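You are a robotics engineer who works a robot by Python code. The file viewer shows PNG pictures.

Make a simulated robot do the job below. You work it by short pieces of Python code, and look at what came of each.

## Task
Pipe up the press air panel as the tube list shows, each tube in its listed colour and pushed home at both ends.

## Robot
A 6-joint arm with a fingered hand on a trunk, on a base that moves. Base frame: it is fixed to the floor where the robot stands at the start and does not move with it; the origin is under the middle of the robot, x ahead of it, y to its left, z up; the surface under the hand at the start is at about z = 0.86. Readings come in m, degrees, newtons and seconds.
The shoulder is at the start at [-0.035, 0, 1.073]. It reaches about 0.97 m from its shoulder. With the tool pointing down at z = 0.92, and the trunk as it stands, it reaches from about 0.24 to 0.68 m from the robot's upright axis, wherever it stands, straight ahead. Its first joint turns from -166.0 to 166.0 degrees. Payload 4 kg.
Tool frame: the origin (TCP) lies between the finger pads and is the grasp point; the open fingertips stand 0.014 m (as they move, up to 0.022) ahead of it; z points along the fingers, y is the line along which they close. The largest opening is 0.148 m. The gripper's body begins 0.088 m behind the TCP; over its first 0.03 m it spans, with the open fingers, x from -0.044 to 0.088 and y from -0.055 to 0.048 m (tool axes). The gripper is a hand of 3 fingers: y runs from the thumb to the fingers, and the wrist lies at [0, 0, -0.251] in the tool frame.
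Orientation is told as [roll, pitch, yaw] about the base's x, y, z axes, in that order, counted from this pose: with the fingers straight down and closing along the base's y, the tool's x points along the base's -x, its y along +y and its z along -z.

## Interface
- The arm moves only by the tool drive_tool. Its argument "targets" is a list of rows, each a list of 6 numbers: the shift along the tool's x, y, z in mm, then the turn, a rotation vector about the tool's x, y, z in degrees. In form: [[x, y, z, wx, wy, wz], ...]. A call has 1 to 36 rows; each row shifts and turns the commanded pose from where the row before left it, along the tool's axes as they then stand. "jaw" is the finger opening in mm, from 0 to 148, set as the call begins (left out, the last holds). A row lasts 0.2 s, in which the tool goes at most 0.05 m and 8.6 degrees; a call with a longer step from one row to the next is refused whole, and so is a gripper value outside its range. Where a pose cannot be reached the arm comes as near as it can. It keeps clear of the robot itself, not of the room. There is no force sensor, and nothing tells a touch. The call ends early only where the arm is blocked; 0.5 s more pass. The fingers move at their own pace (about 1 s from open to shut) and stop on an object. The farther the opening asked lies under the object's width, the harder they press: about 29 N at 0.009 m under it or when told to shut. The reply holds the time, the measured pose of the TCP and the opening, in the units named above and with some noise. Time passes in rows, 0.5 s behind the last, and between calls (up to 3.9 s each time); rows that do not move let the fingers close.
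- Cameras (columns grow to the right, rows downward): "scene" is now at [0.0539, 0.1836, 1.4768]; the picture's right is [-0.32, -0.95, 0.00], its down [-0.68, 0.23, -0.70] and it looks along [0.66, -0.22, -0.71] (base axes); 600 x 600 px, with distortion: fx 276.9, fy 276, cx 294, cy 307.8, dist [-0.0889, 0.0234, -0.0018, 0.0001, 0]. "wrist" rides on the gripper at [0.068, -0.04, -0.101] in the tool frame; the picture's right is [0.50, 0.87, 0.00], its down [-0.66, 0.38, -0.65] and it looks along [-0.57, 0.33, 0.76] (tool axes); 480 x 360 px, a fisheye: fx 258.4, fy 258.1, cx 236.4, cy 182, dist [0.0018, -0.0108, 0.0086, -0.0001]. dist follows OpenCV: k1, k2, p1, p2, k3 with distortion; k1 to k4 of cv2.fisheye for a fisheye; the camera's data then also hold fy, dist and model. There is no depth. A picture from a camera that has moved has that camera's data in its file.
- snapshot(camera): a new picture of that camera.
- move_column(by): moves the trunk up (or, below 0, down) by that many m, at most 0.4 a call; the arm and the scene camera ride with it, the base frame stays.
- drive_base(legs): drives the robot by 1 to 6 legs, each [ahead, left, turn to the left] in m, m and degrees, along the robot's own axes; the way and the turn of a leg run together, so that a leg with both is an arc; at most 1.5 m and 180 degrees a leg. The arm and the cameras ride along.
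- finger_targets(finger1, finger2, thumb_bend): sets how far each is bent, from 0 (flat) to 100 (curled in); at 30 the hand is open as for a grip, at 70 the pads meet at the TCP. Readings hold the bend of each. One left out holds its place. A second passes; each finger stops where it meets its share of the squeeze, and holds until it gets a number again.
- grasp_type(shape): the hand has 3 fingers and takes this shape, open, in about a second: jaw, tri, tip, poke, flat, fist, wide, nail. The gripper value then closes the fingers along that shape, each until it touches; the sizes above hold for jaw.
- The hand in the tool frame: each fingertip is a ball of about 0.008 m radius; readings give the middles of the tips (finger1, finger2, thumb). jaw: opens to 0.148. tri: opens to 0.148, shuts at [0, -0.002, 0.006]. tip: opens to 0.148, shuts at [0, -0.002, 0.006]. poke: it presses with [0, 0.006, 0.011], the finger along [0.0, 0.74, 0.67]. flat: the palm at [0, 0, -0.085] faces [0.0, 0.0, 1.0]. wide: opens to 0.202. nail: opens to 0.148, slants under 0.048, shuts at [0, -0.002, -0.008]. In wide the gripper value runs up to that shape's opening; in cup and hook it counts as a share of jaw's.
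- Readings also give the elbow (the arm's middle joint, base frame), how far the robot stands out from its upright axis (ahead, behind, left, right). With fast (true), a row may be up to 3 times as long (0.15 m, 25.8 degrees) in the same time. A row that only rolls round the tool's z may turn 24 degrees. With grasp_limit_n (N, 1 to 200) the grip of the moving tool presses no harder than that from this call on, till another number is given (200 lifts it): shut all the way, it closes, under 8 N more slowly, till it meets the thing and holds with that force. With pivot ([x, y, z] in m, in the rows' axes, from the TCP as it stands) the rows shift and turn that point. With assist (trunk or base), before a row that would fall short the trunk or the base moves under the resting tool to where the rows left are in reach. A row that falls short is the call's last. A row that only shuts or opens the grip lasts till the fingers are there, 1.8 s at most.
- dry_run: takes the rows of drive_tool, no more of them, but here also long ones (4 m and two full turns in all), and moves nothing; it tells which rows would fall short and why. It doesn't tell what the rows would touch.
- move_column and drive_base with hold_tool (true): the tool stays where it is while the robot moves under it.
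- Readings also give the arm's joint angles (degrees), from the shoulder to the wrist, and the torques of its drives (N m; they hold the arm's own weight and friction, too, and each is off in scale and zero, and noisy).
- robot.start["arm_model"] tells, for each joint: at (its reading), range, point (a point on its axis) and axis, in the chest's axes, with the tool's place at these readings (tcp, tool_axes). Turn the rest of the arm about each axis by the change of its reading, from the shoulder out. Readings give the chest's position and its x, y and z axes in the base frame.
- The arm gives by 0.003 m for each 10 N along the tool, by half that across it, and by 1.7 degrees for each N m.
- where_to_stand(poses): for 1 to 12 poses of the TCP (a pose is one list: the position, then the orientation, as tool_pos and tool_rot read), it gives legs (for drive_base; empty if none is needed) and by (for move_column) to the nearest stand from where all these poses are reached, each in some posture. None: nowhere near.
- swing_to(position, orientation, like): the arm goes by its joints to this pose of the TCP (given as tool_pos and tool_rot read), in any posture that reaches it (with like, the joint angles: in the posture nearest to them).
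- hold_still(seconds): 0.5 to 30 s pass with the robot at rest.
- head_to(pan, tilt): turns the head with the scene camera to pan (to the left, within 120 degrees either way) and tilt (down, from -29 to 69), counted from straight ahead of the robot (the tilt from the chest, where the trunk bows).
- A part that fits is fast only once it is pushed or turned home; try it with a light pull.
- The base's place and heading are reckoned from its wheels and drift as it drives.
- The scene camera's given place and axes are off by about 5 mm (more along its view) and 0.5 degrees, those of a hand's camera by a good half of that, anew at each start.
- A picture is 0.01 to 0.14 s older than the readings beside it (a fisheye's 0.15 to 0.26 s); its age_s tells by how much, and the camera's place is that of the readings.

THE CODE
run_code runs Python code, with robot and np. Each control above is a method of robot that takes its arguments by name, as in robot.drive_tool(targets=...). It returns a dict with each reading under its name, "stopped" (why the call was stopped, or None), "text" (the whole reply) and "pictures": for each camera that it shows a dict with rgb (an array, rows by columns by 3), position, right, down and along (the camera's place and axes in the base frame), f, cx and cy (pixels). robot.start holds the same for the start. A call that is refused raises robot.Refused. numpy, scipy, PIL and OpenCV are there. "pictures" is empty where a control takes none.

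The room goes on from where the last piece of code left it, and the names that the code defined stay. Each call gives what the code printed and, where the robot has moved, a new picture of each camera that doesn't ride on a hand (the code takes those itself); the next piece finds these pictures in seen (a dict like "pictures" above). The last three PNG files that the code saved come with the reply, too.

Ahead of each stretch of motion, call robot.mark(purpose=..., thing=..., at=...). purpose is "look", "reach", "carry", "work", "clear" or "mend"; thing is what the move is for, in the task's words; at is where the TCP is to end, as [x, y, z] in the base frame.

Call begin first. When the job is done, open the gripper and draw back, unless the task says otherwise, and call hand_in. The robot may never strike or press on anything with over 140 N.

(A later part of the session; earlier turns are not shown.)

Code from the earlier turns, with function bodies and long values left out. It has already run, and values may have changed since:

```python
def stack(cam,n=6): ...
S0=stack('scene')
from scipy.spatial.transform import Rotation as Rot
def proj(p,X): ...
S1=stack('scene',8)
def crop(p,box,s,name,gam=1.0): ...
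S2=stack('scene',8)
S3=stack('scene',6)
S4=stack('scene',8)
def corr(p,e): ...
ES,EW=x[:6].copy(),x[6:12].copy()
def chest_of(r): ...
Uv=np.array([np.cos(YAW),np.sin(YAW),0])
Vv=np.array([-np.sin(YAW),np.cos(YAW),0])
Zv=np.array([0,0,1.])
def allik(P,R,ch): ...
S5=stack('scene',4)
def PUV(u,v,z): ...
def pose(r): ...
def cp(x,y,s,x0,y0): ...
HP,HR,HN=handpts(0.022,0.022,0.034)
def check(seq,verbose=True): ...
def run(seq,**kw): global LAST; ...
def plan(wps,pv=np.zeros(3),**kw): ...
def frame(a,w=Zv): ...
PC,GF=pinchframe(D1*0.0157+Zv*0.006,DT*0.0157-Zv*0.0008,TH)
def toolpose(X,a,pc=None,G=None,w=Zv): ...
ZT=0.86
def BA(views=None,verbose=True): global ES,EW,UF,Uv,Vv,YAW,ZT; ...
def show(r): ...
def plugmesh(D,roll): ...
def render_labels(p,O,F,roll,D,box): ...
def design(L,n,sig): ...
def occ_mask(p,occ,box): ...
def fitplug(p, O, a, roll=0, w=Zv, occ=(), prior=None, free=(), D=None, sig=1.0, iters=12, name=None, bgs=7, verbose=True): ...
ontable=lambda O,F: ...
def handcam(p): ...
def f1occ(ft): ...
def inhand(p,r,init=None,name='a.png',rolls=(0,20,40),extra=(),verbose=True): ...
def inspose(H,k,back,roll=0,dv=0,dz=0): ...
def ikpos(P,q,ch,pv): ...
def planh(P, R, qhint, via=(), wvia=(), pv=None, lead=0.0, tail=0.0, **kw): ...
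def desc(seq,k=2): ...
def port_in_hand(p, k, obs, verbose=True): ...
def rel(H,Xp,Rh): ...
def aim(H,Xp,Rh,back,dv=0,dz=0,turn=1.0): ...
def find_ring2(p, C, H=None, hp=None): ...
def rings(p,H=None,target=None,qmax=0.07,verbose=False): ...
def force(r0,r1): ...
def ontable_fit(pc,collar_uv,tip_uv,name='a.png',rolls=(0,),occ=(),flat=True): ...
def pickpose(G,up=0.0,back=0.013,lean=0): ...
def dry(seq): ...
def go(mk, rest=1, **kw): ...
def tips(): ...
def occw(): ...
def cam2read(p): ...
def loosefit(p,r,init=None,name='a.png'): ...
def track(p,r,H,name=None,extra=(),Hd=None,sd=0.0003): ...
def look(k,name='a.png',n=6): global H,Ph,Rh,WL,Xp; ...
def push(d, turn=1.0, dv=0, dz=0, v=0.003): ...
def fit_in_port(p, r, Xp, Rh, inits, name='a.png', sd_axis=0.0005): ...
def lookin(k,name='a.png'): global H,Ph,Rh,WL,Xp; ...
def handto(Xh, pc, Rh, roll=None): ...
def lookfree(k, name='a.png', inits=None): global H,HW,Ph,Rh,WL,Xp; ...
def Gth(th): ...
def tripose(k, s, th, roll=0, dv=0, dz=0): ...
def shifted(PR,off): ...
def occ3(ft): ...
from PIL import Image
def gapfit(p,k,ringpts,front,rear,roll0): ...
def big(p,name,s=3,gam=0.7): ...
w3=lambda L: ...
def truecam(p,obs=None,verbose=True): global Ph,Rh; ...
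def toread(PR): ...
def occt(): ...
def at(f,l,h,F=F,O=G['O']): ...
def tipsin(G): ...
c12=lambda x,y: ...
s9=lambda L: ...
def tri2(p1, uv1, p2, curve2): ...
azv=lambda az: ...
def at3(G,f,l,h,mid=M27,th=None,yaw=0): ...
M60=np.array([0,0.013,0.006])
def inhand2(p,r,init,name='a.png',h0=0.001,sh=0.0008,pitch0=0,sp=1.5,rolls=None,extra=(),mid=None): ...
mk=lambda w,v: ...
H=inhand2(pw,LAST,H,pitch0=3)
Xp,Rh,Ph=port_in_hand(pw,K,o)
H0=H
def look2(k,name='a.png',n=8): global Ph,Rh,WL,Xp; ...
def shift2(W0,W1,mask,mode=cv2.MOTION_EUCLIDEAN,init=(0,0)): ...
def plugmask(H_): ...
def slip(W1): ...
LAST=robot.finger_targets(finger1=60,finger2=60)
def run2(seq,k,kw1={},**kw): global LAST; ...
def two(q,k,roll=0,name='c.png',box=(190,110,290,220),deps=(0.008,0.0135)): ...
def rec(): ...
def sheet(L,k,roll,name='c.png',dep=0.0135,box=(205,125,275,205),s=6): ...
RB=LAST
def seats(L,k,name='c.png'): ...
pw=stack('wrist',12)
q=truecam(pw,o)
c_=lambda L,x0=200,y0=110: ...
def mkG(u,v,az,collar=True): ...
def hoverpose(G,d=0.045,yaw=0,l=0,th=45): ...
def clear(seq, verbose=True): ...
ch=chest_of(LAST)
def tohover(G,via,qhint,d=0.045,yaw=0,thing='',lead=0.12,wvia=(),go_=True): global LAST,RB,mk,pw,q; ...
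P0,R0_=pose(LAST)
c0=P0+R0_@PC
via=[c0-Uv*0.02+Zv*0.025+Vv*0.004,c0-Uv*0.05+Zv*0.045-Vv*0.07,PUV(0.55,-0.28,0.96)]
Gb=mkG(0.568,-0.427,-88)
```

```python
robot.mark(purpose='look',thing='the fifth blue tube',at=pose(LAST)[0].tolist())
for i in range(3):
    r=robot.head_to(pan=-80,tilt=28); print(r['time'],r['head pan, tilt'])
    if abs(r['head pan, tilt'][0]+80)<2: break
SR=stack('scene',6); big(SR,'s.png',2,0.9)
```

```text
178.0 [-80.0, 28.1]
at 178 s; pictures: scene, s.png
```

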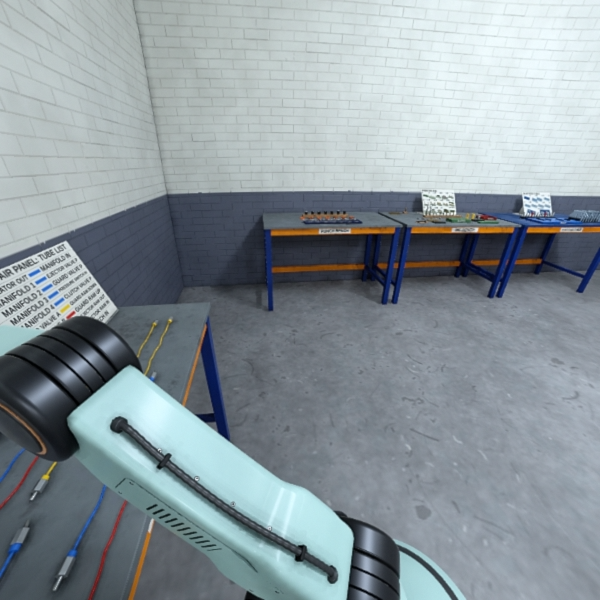

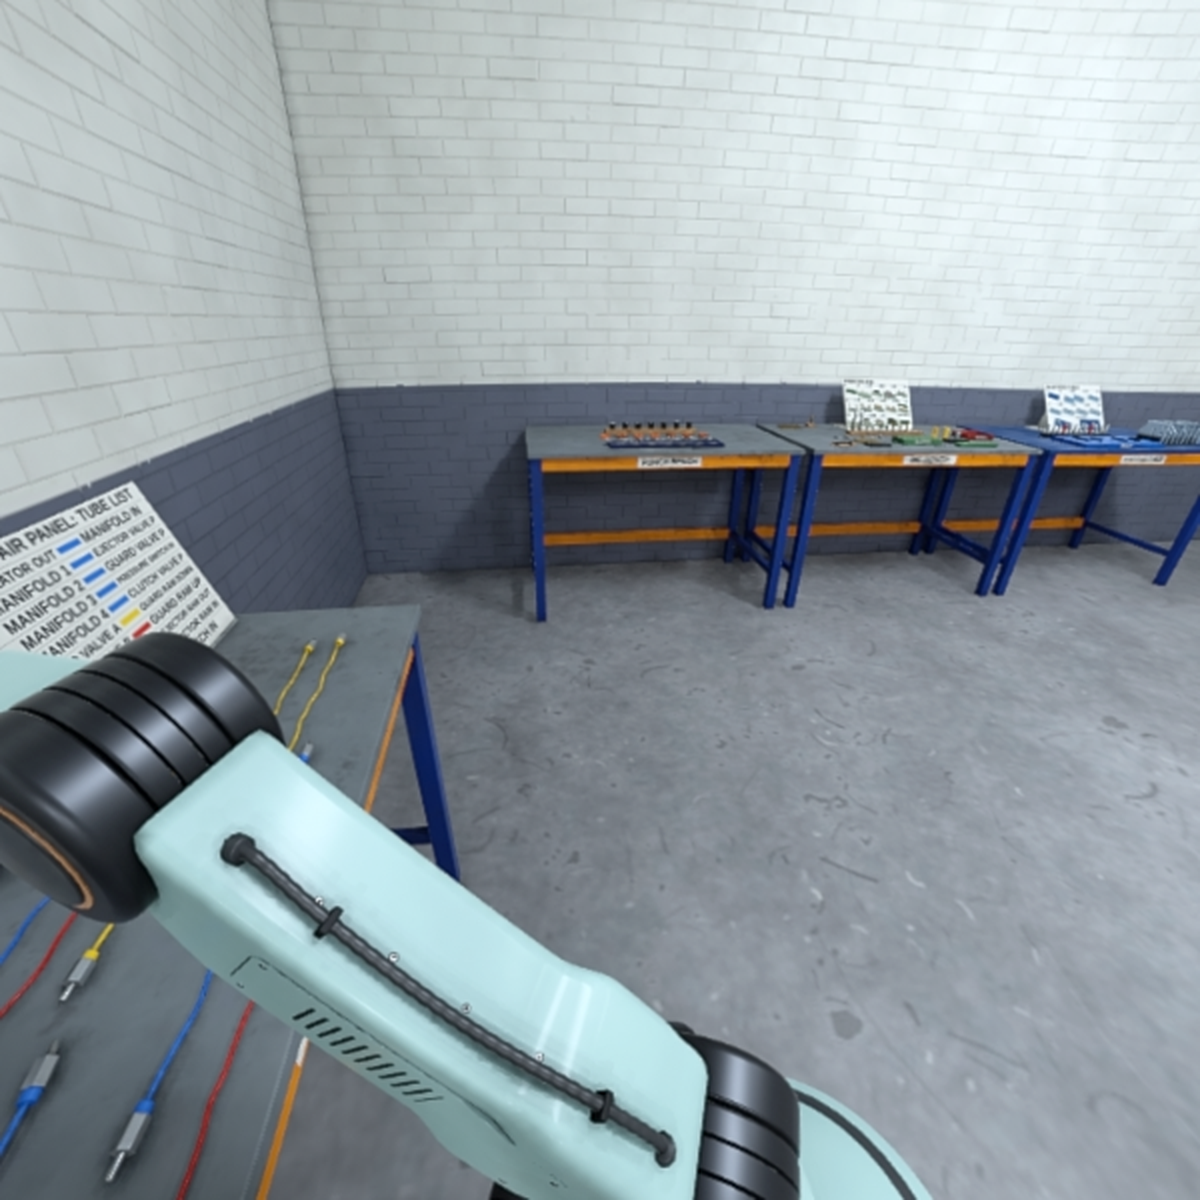

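```python
SR=stack('scene',30); crop(SR,(255,185,425,245),10,'a.png',0.8); crop(SR,(400,180,600,245),9,'b.png',0.8)
big(S3,'c.png',2,0.9)
```

```text
at 178 s; pictures: a.png, b.png, c.png
```

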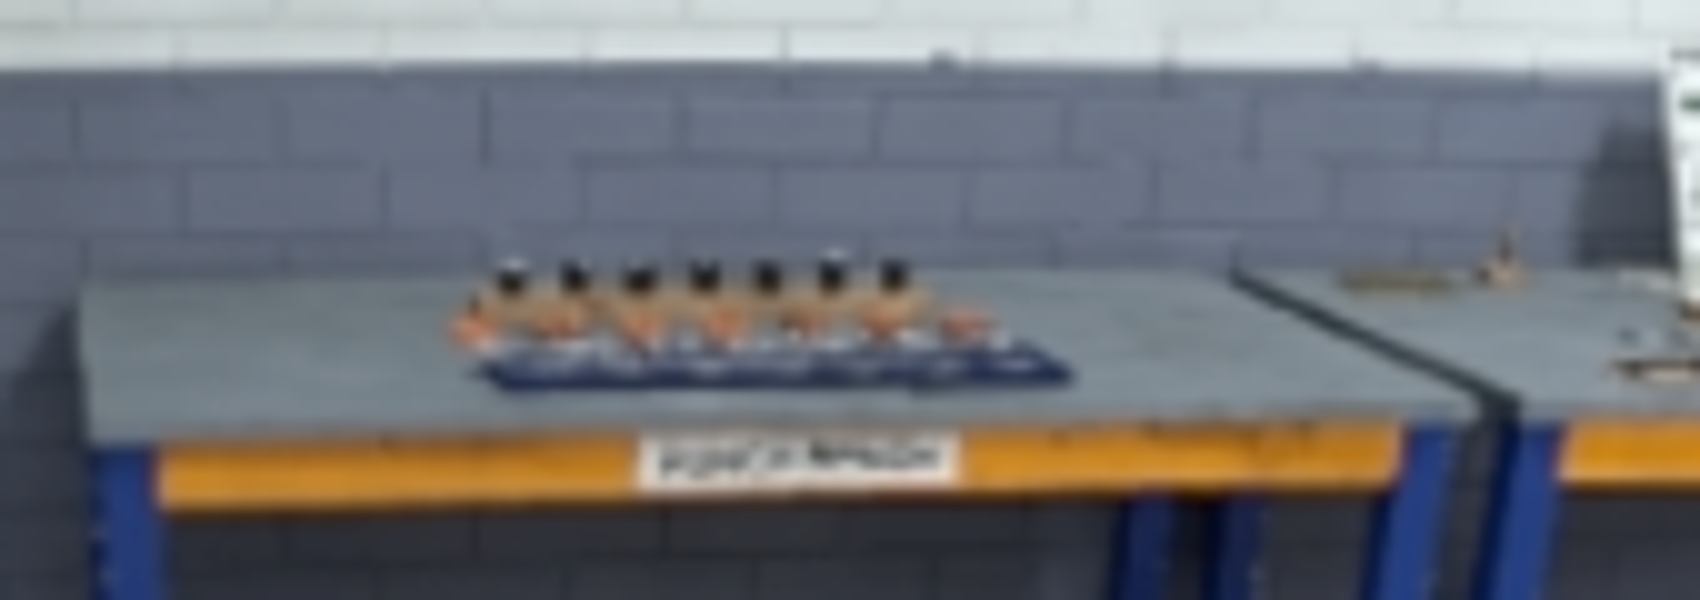

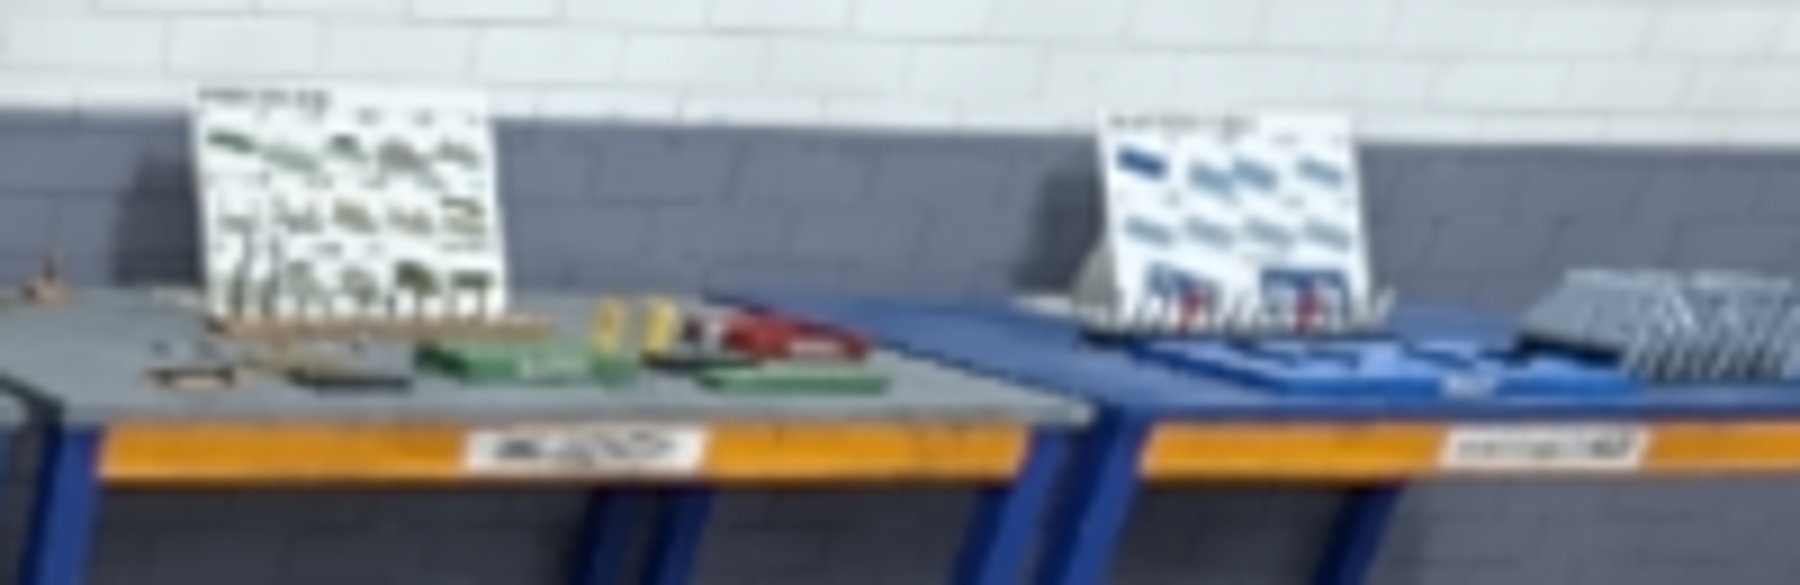

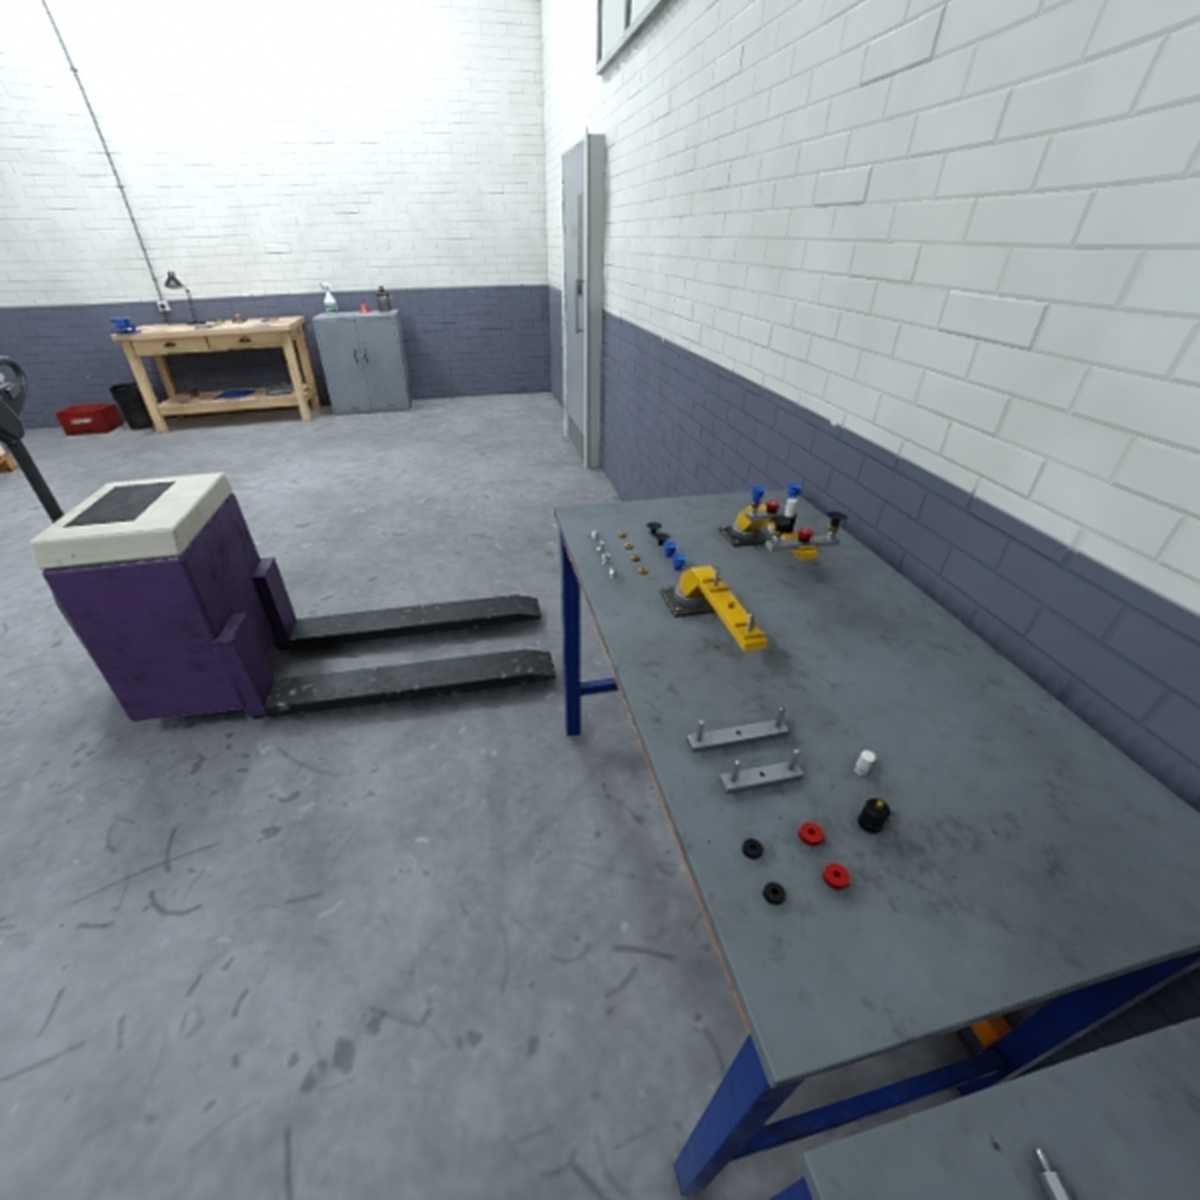

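```python
def blueness(p):
    I=p['rgb'].astype(float); b=(I[...,2]-I[...,0])/(I.sum(-1)/3+10); return np.clip(b*300,0,255).astype(np.uint8)
ims=[np.concatenate([p['rgb'].astype(np.uint8),np.repeat(blueness(p)[...,None],3,2)],0) for p in (S0,S1,S2)]
Image.fromarray(np.concatenate(ims,1)).save('a.png')
ims=[np.concatenate([p['rgb'].astype(np.uint8),np.repeat(blueness(p)[...,None],3,2)],0) for p in (S4,S5,SR)]
Image.fromarray(np.concatenate(ims,1)).save('b.png')
```

```text
at 178 s; pictures: a.png, b.png
```

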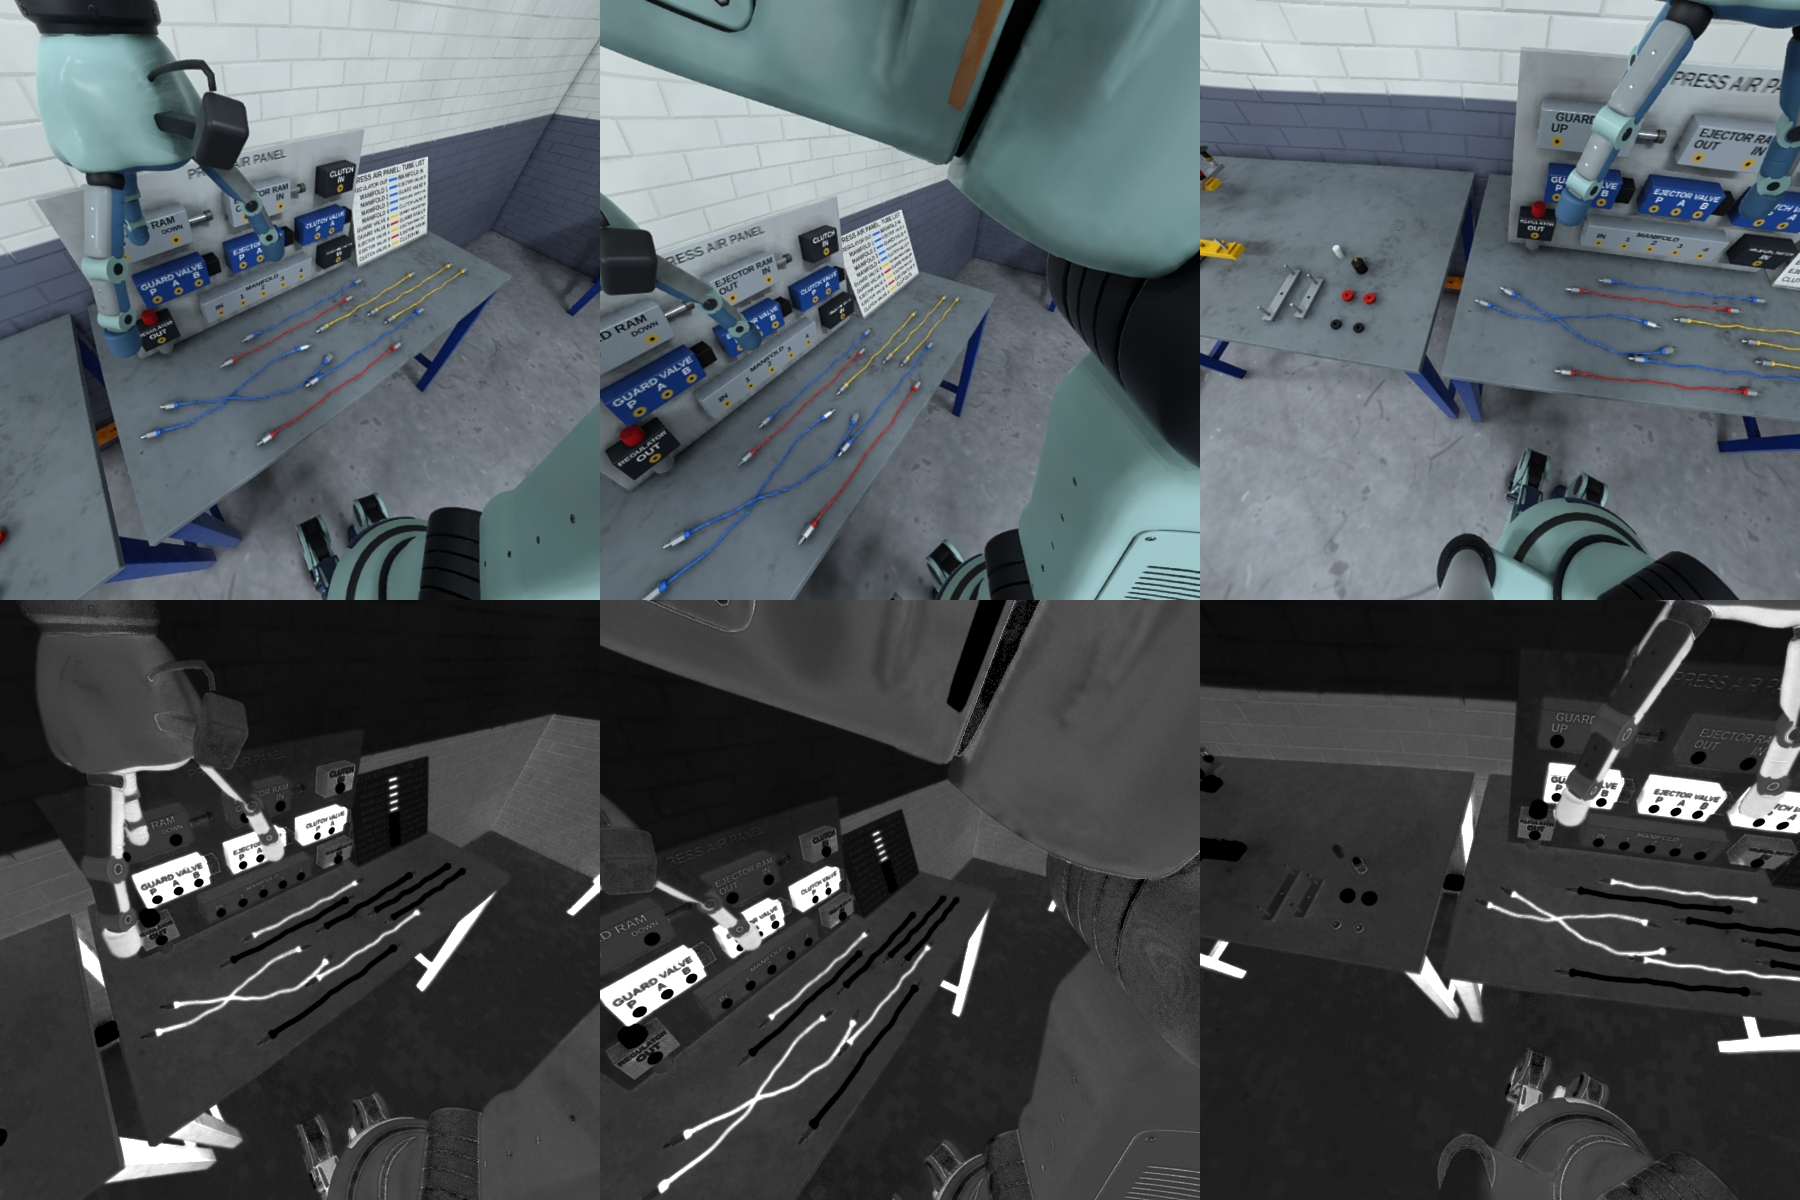

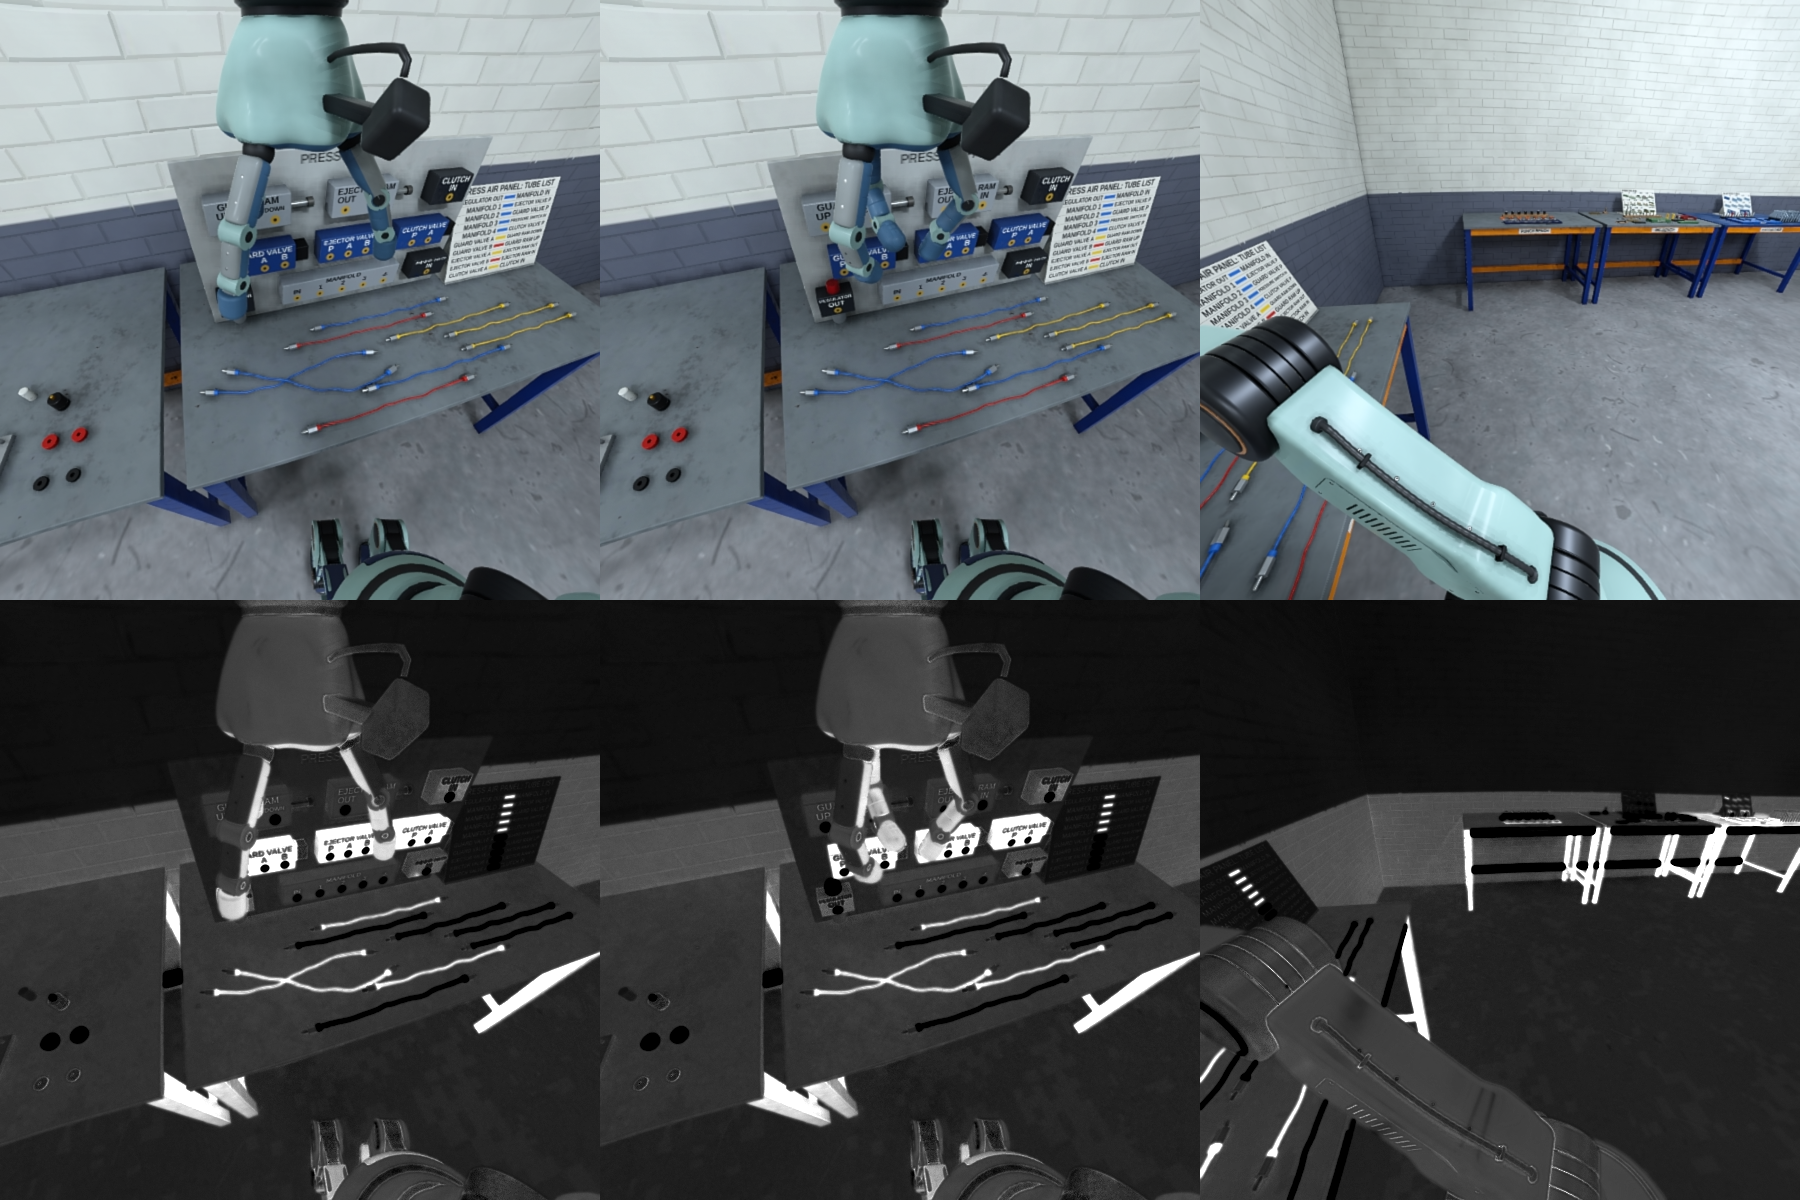

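```python
r=robot.head_to(pan=-120,tilt=28); print(r['time'],r['head pan, tilt'])
SR2=stack('scene',20); big(SR2,'s.png',2,0.9)
```

```text
179.5 [-120.0, 28.1]
at 179 s; pictures: scene, s.png
```

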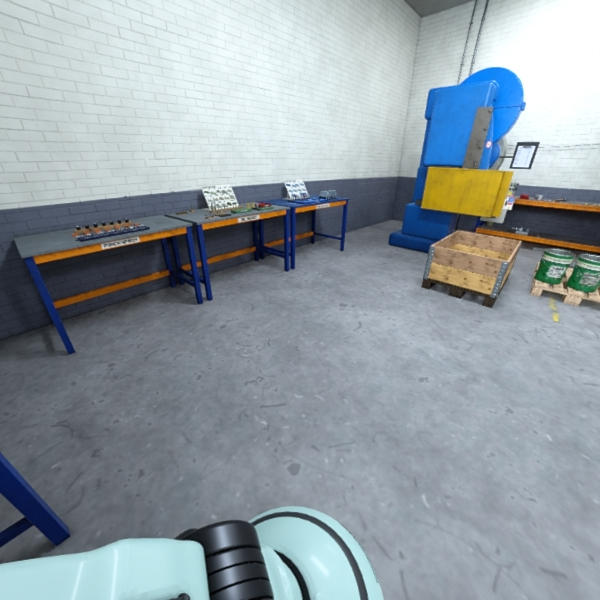

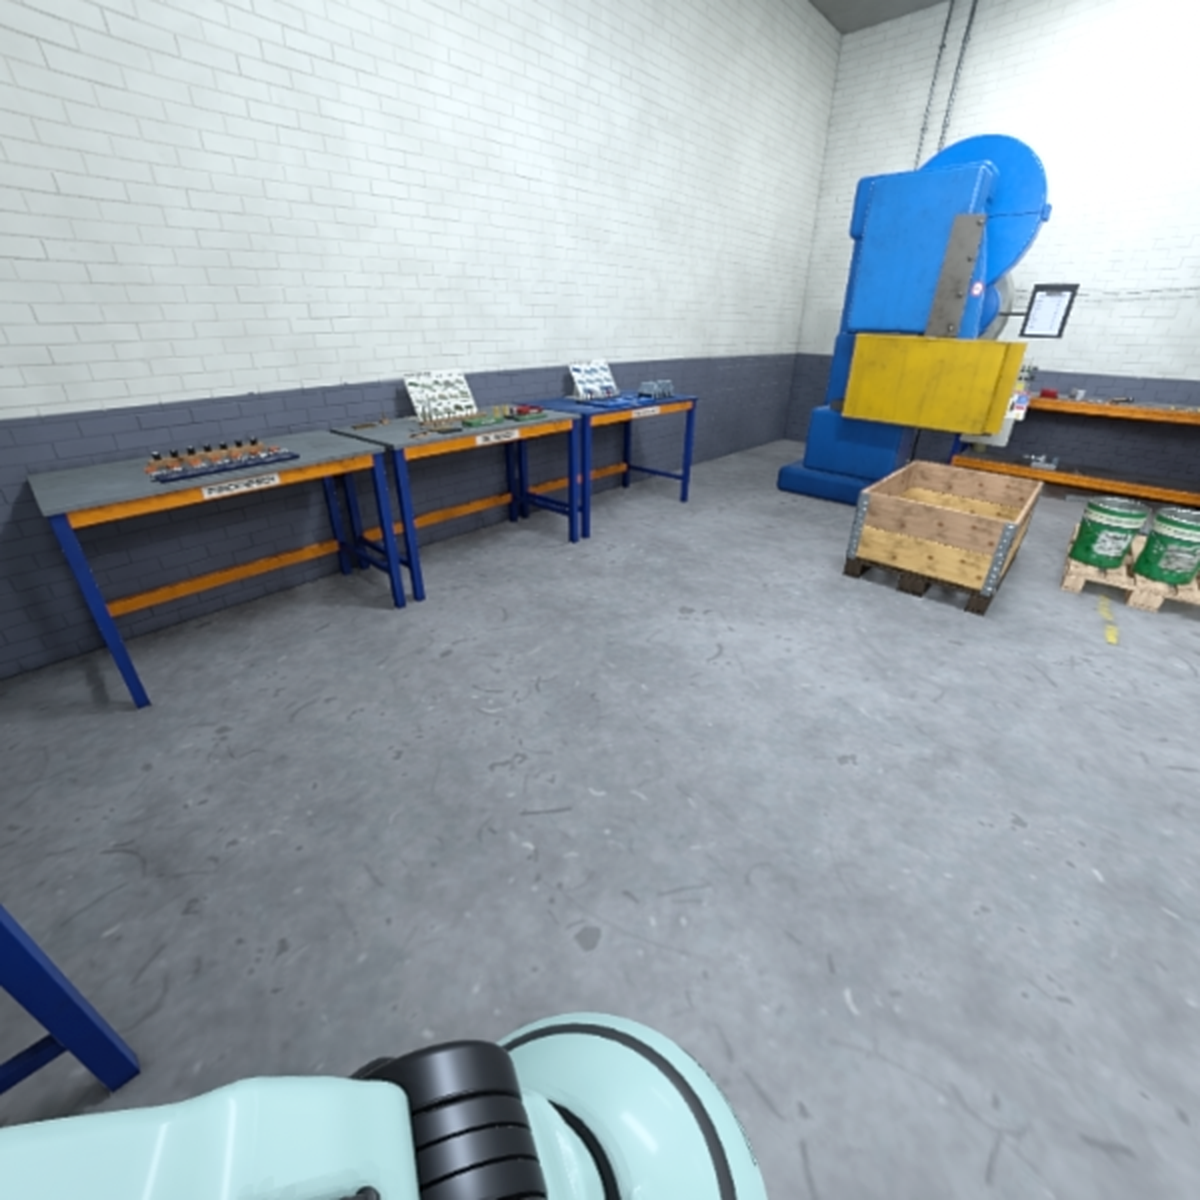

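```python
for i in range(3):
    r=robot.head_to(pan=-45,tilt=69); print(r['time'],r['head pan, tilt'])
    if abs(r['head pan, tilt'][0]+45)<2: break
SR3=stack('scene',6); big(SR3,'a.png',2,0.9)
for i in range(3):
    r=robot.head_to(pan=0,tilt=47); print(r['time'],r['head pan, tilt'])
    if abs(r['head pan, tilt'][0])<2: break
LAST=r; print(LAST['tool_pos'])
pw=stack('wrist',8); q=truecam(pw)
G=ontable_fit(q,cp(835,472,3,0,0),cp(737,310,3,0,0),occ=occt(),rolls=(0,20,40),name='b.png'); tipsin(G)
```

```text
181.3 [-45.1, 68.7]
182.9 [0.1, 47.1]
[0.6588, -0.2324, 0.9129]
rings [] true-read uvz mm [-1.2  1.4 -0.4] deg 0.08
len 0.0438 O uvz [ 0.5612 -0.4415  0.8685] az -89.0 init az -92.1 roll 34 rms 2.2
tips in plug frame (fwd,left,up) [[-29.4, -22.6, 31.1], [-38.2, 22.5, 30.9]] hand yaw vs plug 10.9
at 183 s; pictures: scene, a.png, b.png
```

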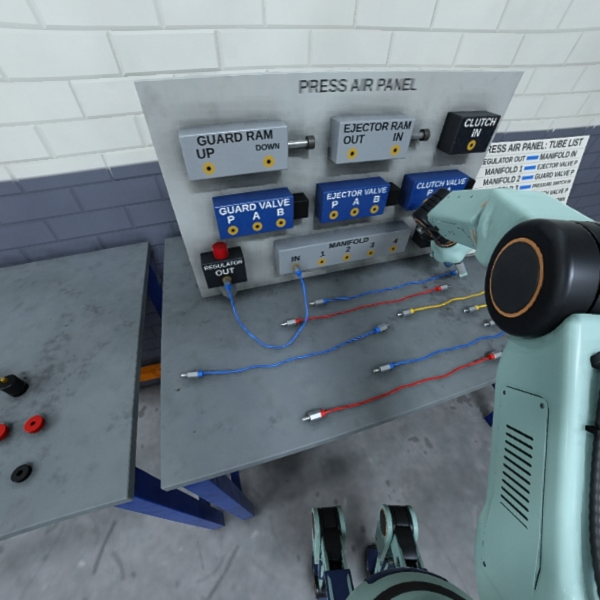

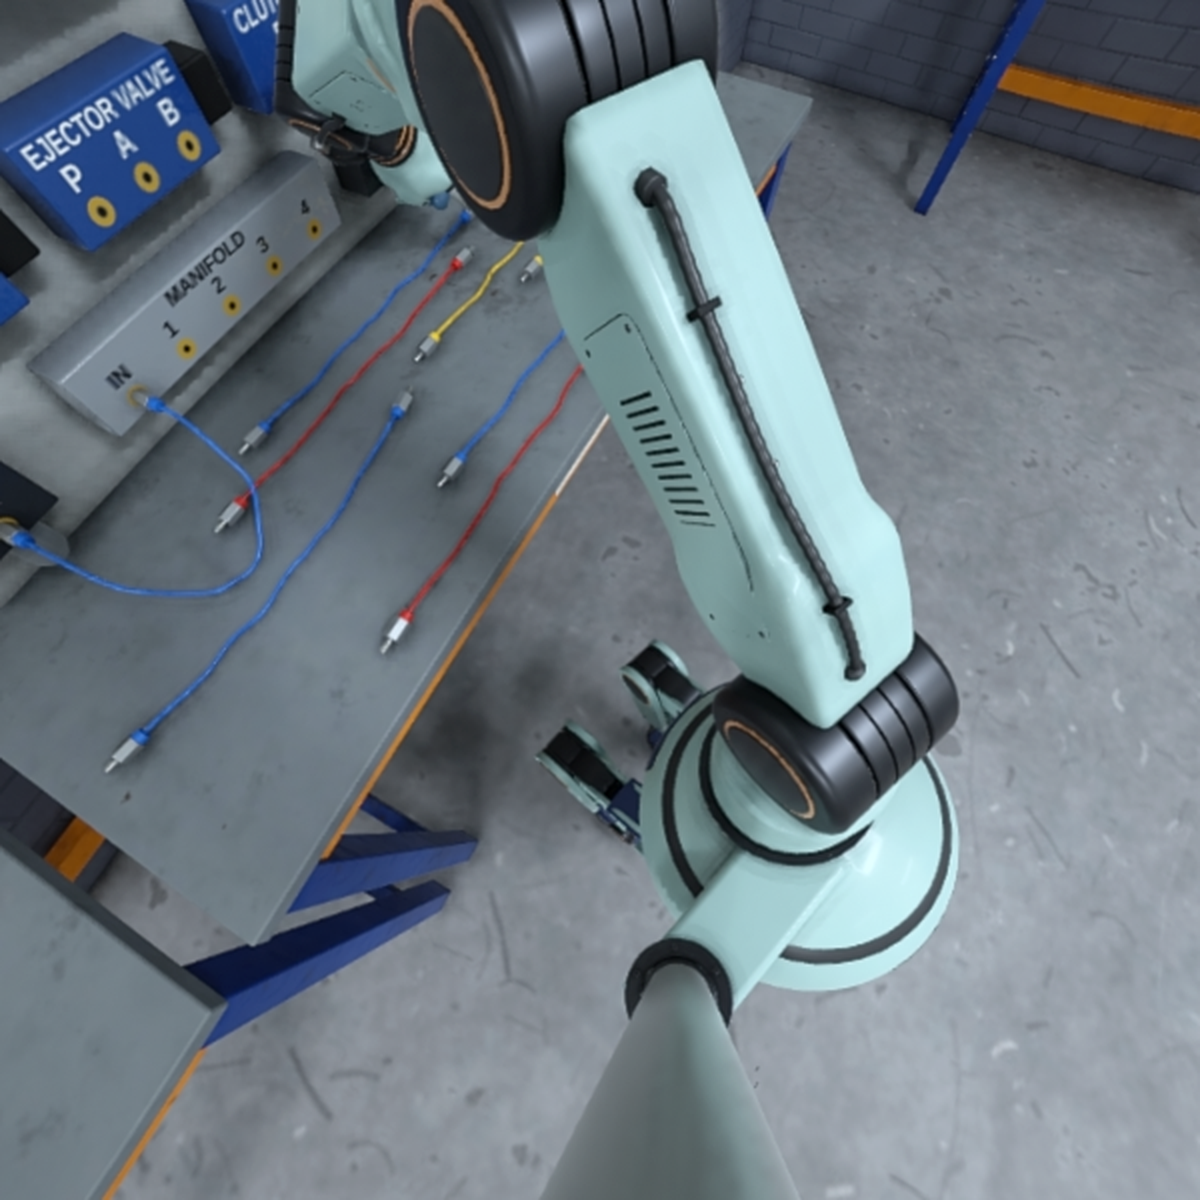

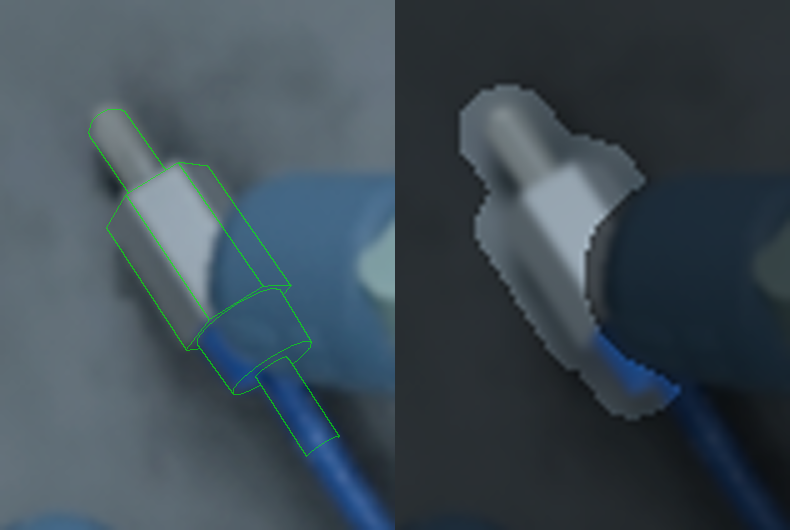

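```python
def descend(G,yaw=0,back=0.016,pre=0.0045,l=0.0,name='a.png',rolls=(0,20,40)):
    global pw,q,RB
    ft=np.array(LAST['fingertips']); mid=(ft[0]+ft[1])/2; mid[0]=0; mid[2]=0.006
    T=lambda h,f=0: at3(G,-back+f,l,h,mid=mid,th=45,yaw=yaw)
    seq=plan([T(0.020,-0.002),T(0.012)],mid,w=6,v=0.016,ramp=1)+[T(0.007),T(0.008-pre)]
    clear(seq)
    if not dry(seq): raise RuntimeError('dry')
    run(seq+[seq[-1]]*2); f=force(RB,LAST); print('bench force',f)
    pw=stack('wrist',8); q=truecam(pw)
    G=ontable_fit(q,proj(q,G['O']-G['a']*0.028)[0],proj(q,G['O']+G['a']*0.014)[0],occ=occt(),rolls=rolls,name=name); t=tipsin(G)
    return G,t,f
def pinch(G,name='b.png'):
    global LAST,pw,H,H0
    Hpre=dict(O=Rh.T@(G['O']-Ph),a=Rh.T@G['a'],roll=G['roll']); ft0=np.array(LAST['fingertips'])
    LAST=robot.finger_targets(finger1=75,finger2=75); show(LAST); ft=np.array(LAST['fingertips'])
    if (ft[0,1]+ft[1,1])/2>0.0038:
        LAST=robot.finger_targets(finger1=75,finger2=75); show(LAST); ft=np.array(LAST['fingertips'])
    pw=stack('wrist',8); mid=(ft[0]+ft[1])/2; a=GF[:,0]*0.5+Hpre['a']*0.5; a/=np.linalg.norm(a)
    ini=dict(O=mid+a*0.0145-GF[:,2]*0.001,a=a,roll=0)
    H=H0=inhand2(pw,LAST,ini,name=name,rolls=(0,15,30,45),pitch0=3,sh=0.0012)
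robot.mark(purpose='reach',thing='right plug of the second blue tube',at=hoverpose(G,0)[0].tolist())
G['a']=azv(-90.5)
G,t,f=descend(G,yaw=4)
```

```text
panel clearance mm 9.0 (1, 't1')
t 184.9 err mm [-0.6  0.6  3.8] deg 0.19 q [7.9, 37.4, 0.0, 64.9, 130.9, -52.8, 88.7]
bench force [-0.7  0.9 -5.9]
rings [] true-read uvz mm [-1.1  0.5  0.4] deg 0.16
len 0.0421 O uvz [ 0.5619 -0.4422  0.869 ] az -90.1 init az -90.5 roll 32 rms 3.8
tips in plug frame (fwd,left,up) [[-14.8, -22.4, 0.7], [-19.2, 22.7, 0.2]] hand yaw vs plug 3.6
at 185 s; pictures: scene, a.png
```

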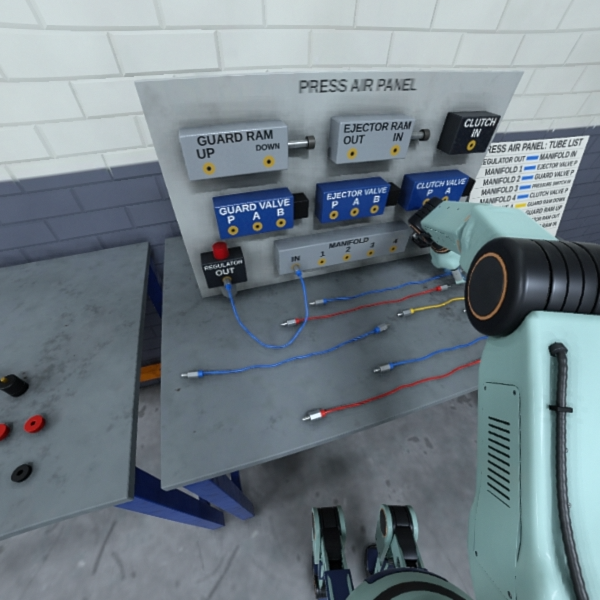

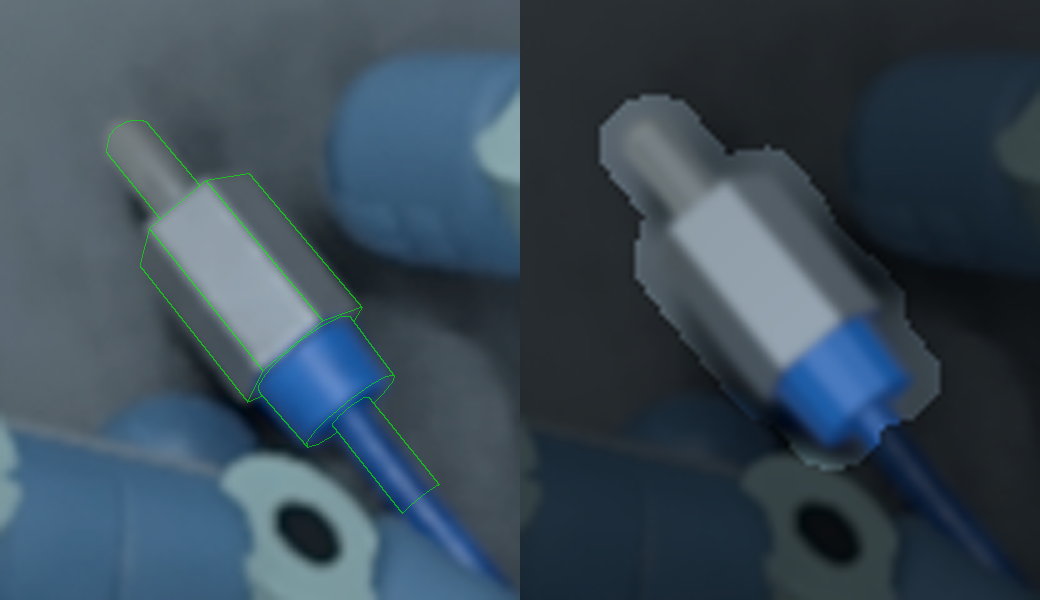

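```python
pinch(G)
```

```text
186.1 fingers [64.0, 68.0, 100.0] [[0.0145, 0.0066, 0.0087], [-0.0126, 0.0054, 0.0052], [-0.0006, 0.0285, -0.0381]] 0.0391
187.0 fingers [65.0, 70.0, 100.0] [[0.0147, 0.0029, 0.0077], [-0.0096, 0.0014, 0.0043], [0.0, 0.0284, -0.0388]] 0.0398
pinch in plug frame mm [-14.3  -0.4   1.5] yaw,pitch [-2.4  3.1] roll 48 tip(G) [32.5 -3.4  4.1] rms 4.48
at 187 s; pictures: scene, b.png
```

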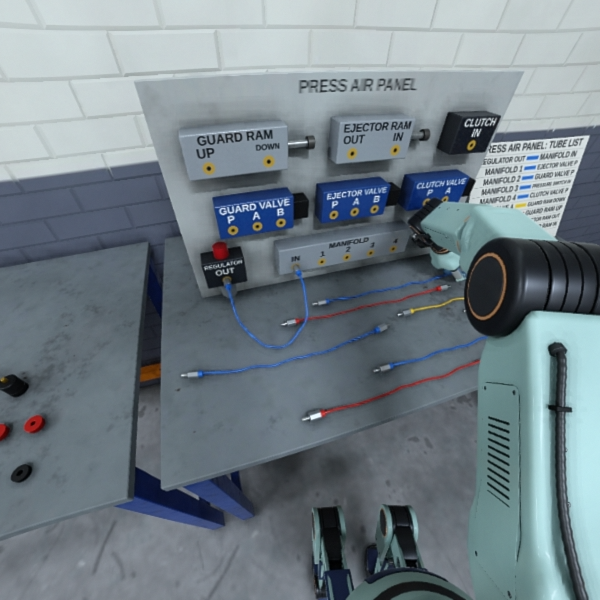

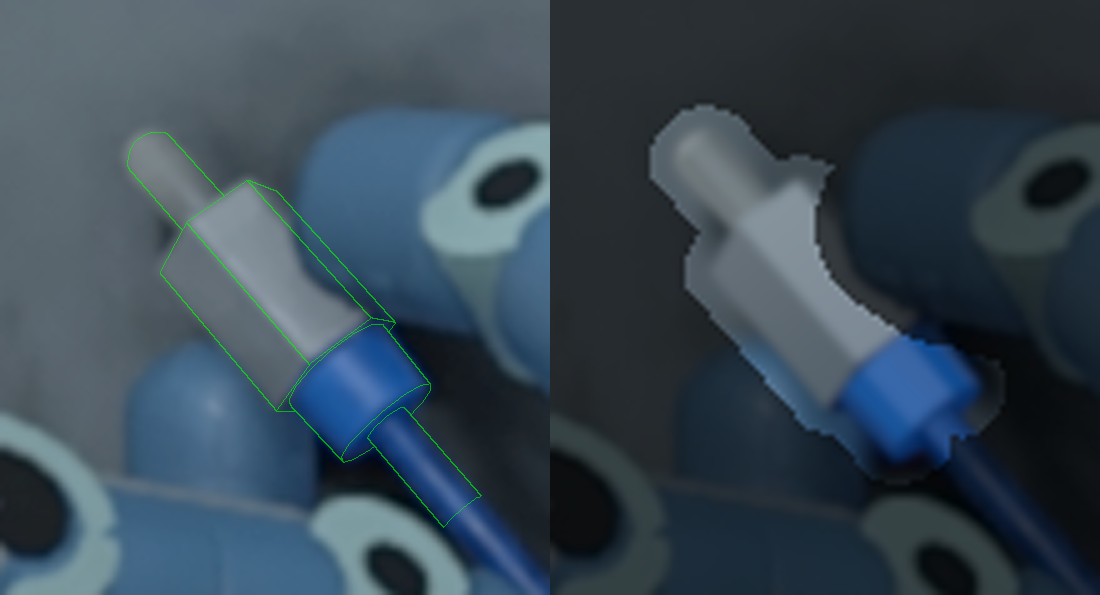

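```python
pw=stack('wrist',16)
Hf=inhand2(pw,LAST,H,name='b.png',sh=0.01,sp=20,rolls=(40,50,0))
ft=np.array(LAST['fingertips']); print('tips in plug frame',((ft[:2]-Hf['O'])@Hf['F']*1000).round(1), force(RB,LAST))
q=truecam(pw); print('plug axis height over bench',((Ph+Rh@(Hf['O']-Hf['a']*0.014))[2]-ZT)*1000,'tips',((Ph+ft[:2]@Rh.T)[:,2]-ZT)*1000)
big(pw,'w.png')
```

```text
pinch in plug frame mm [-14.4  -0.5   1.7] yaw,pitch [-2.5  3.1] roll 49 tip(G) [32.5 -3.3  4. ] rms 4.4
tips in plug frame [[-13.3 -12.6  -0.1]
 [-15.5  11.6   3.5]] [-0.6  0.3  1.2]
rings [] true-read uvz mm [-1.6  1.1  0.4] deg 0.12
plug axis height over bench 11.576158664481472 tips [11.5752 14.9399]
at 187 s; pictures: b.png, w.png
```

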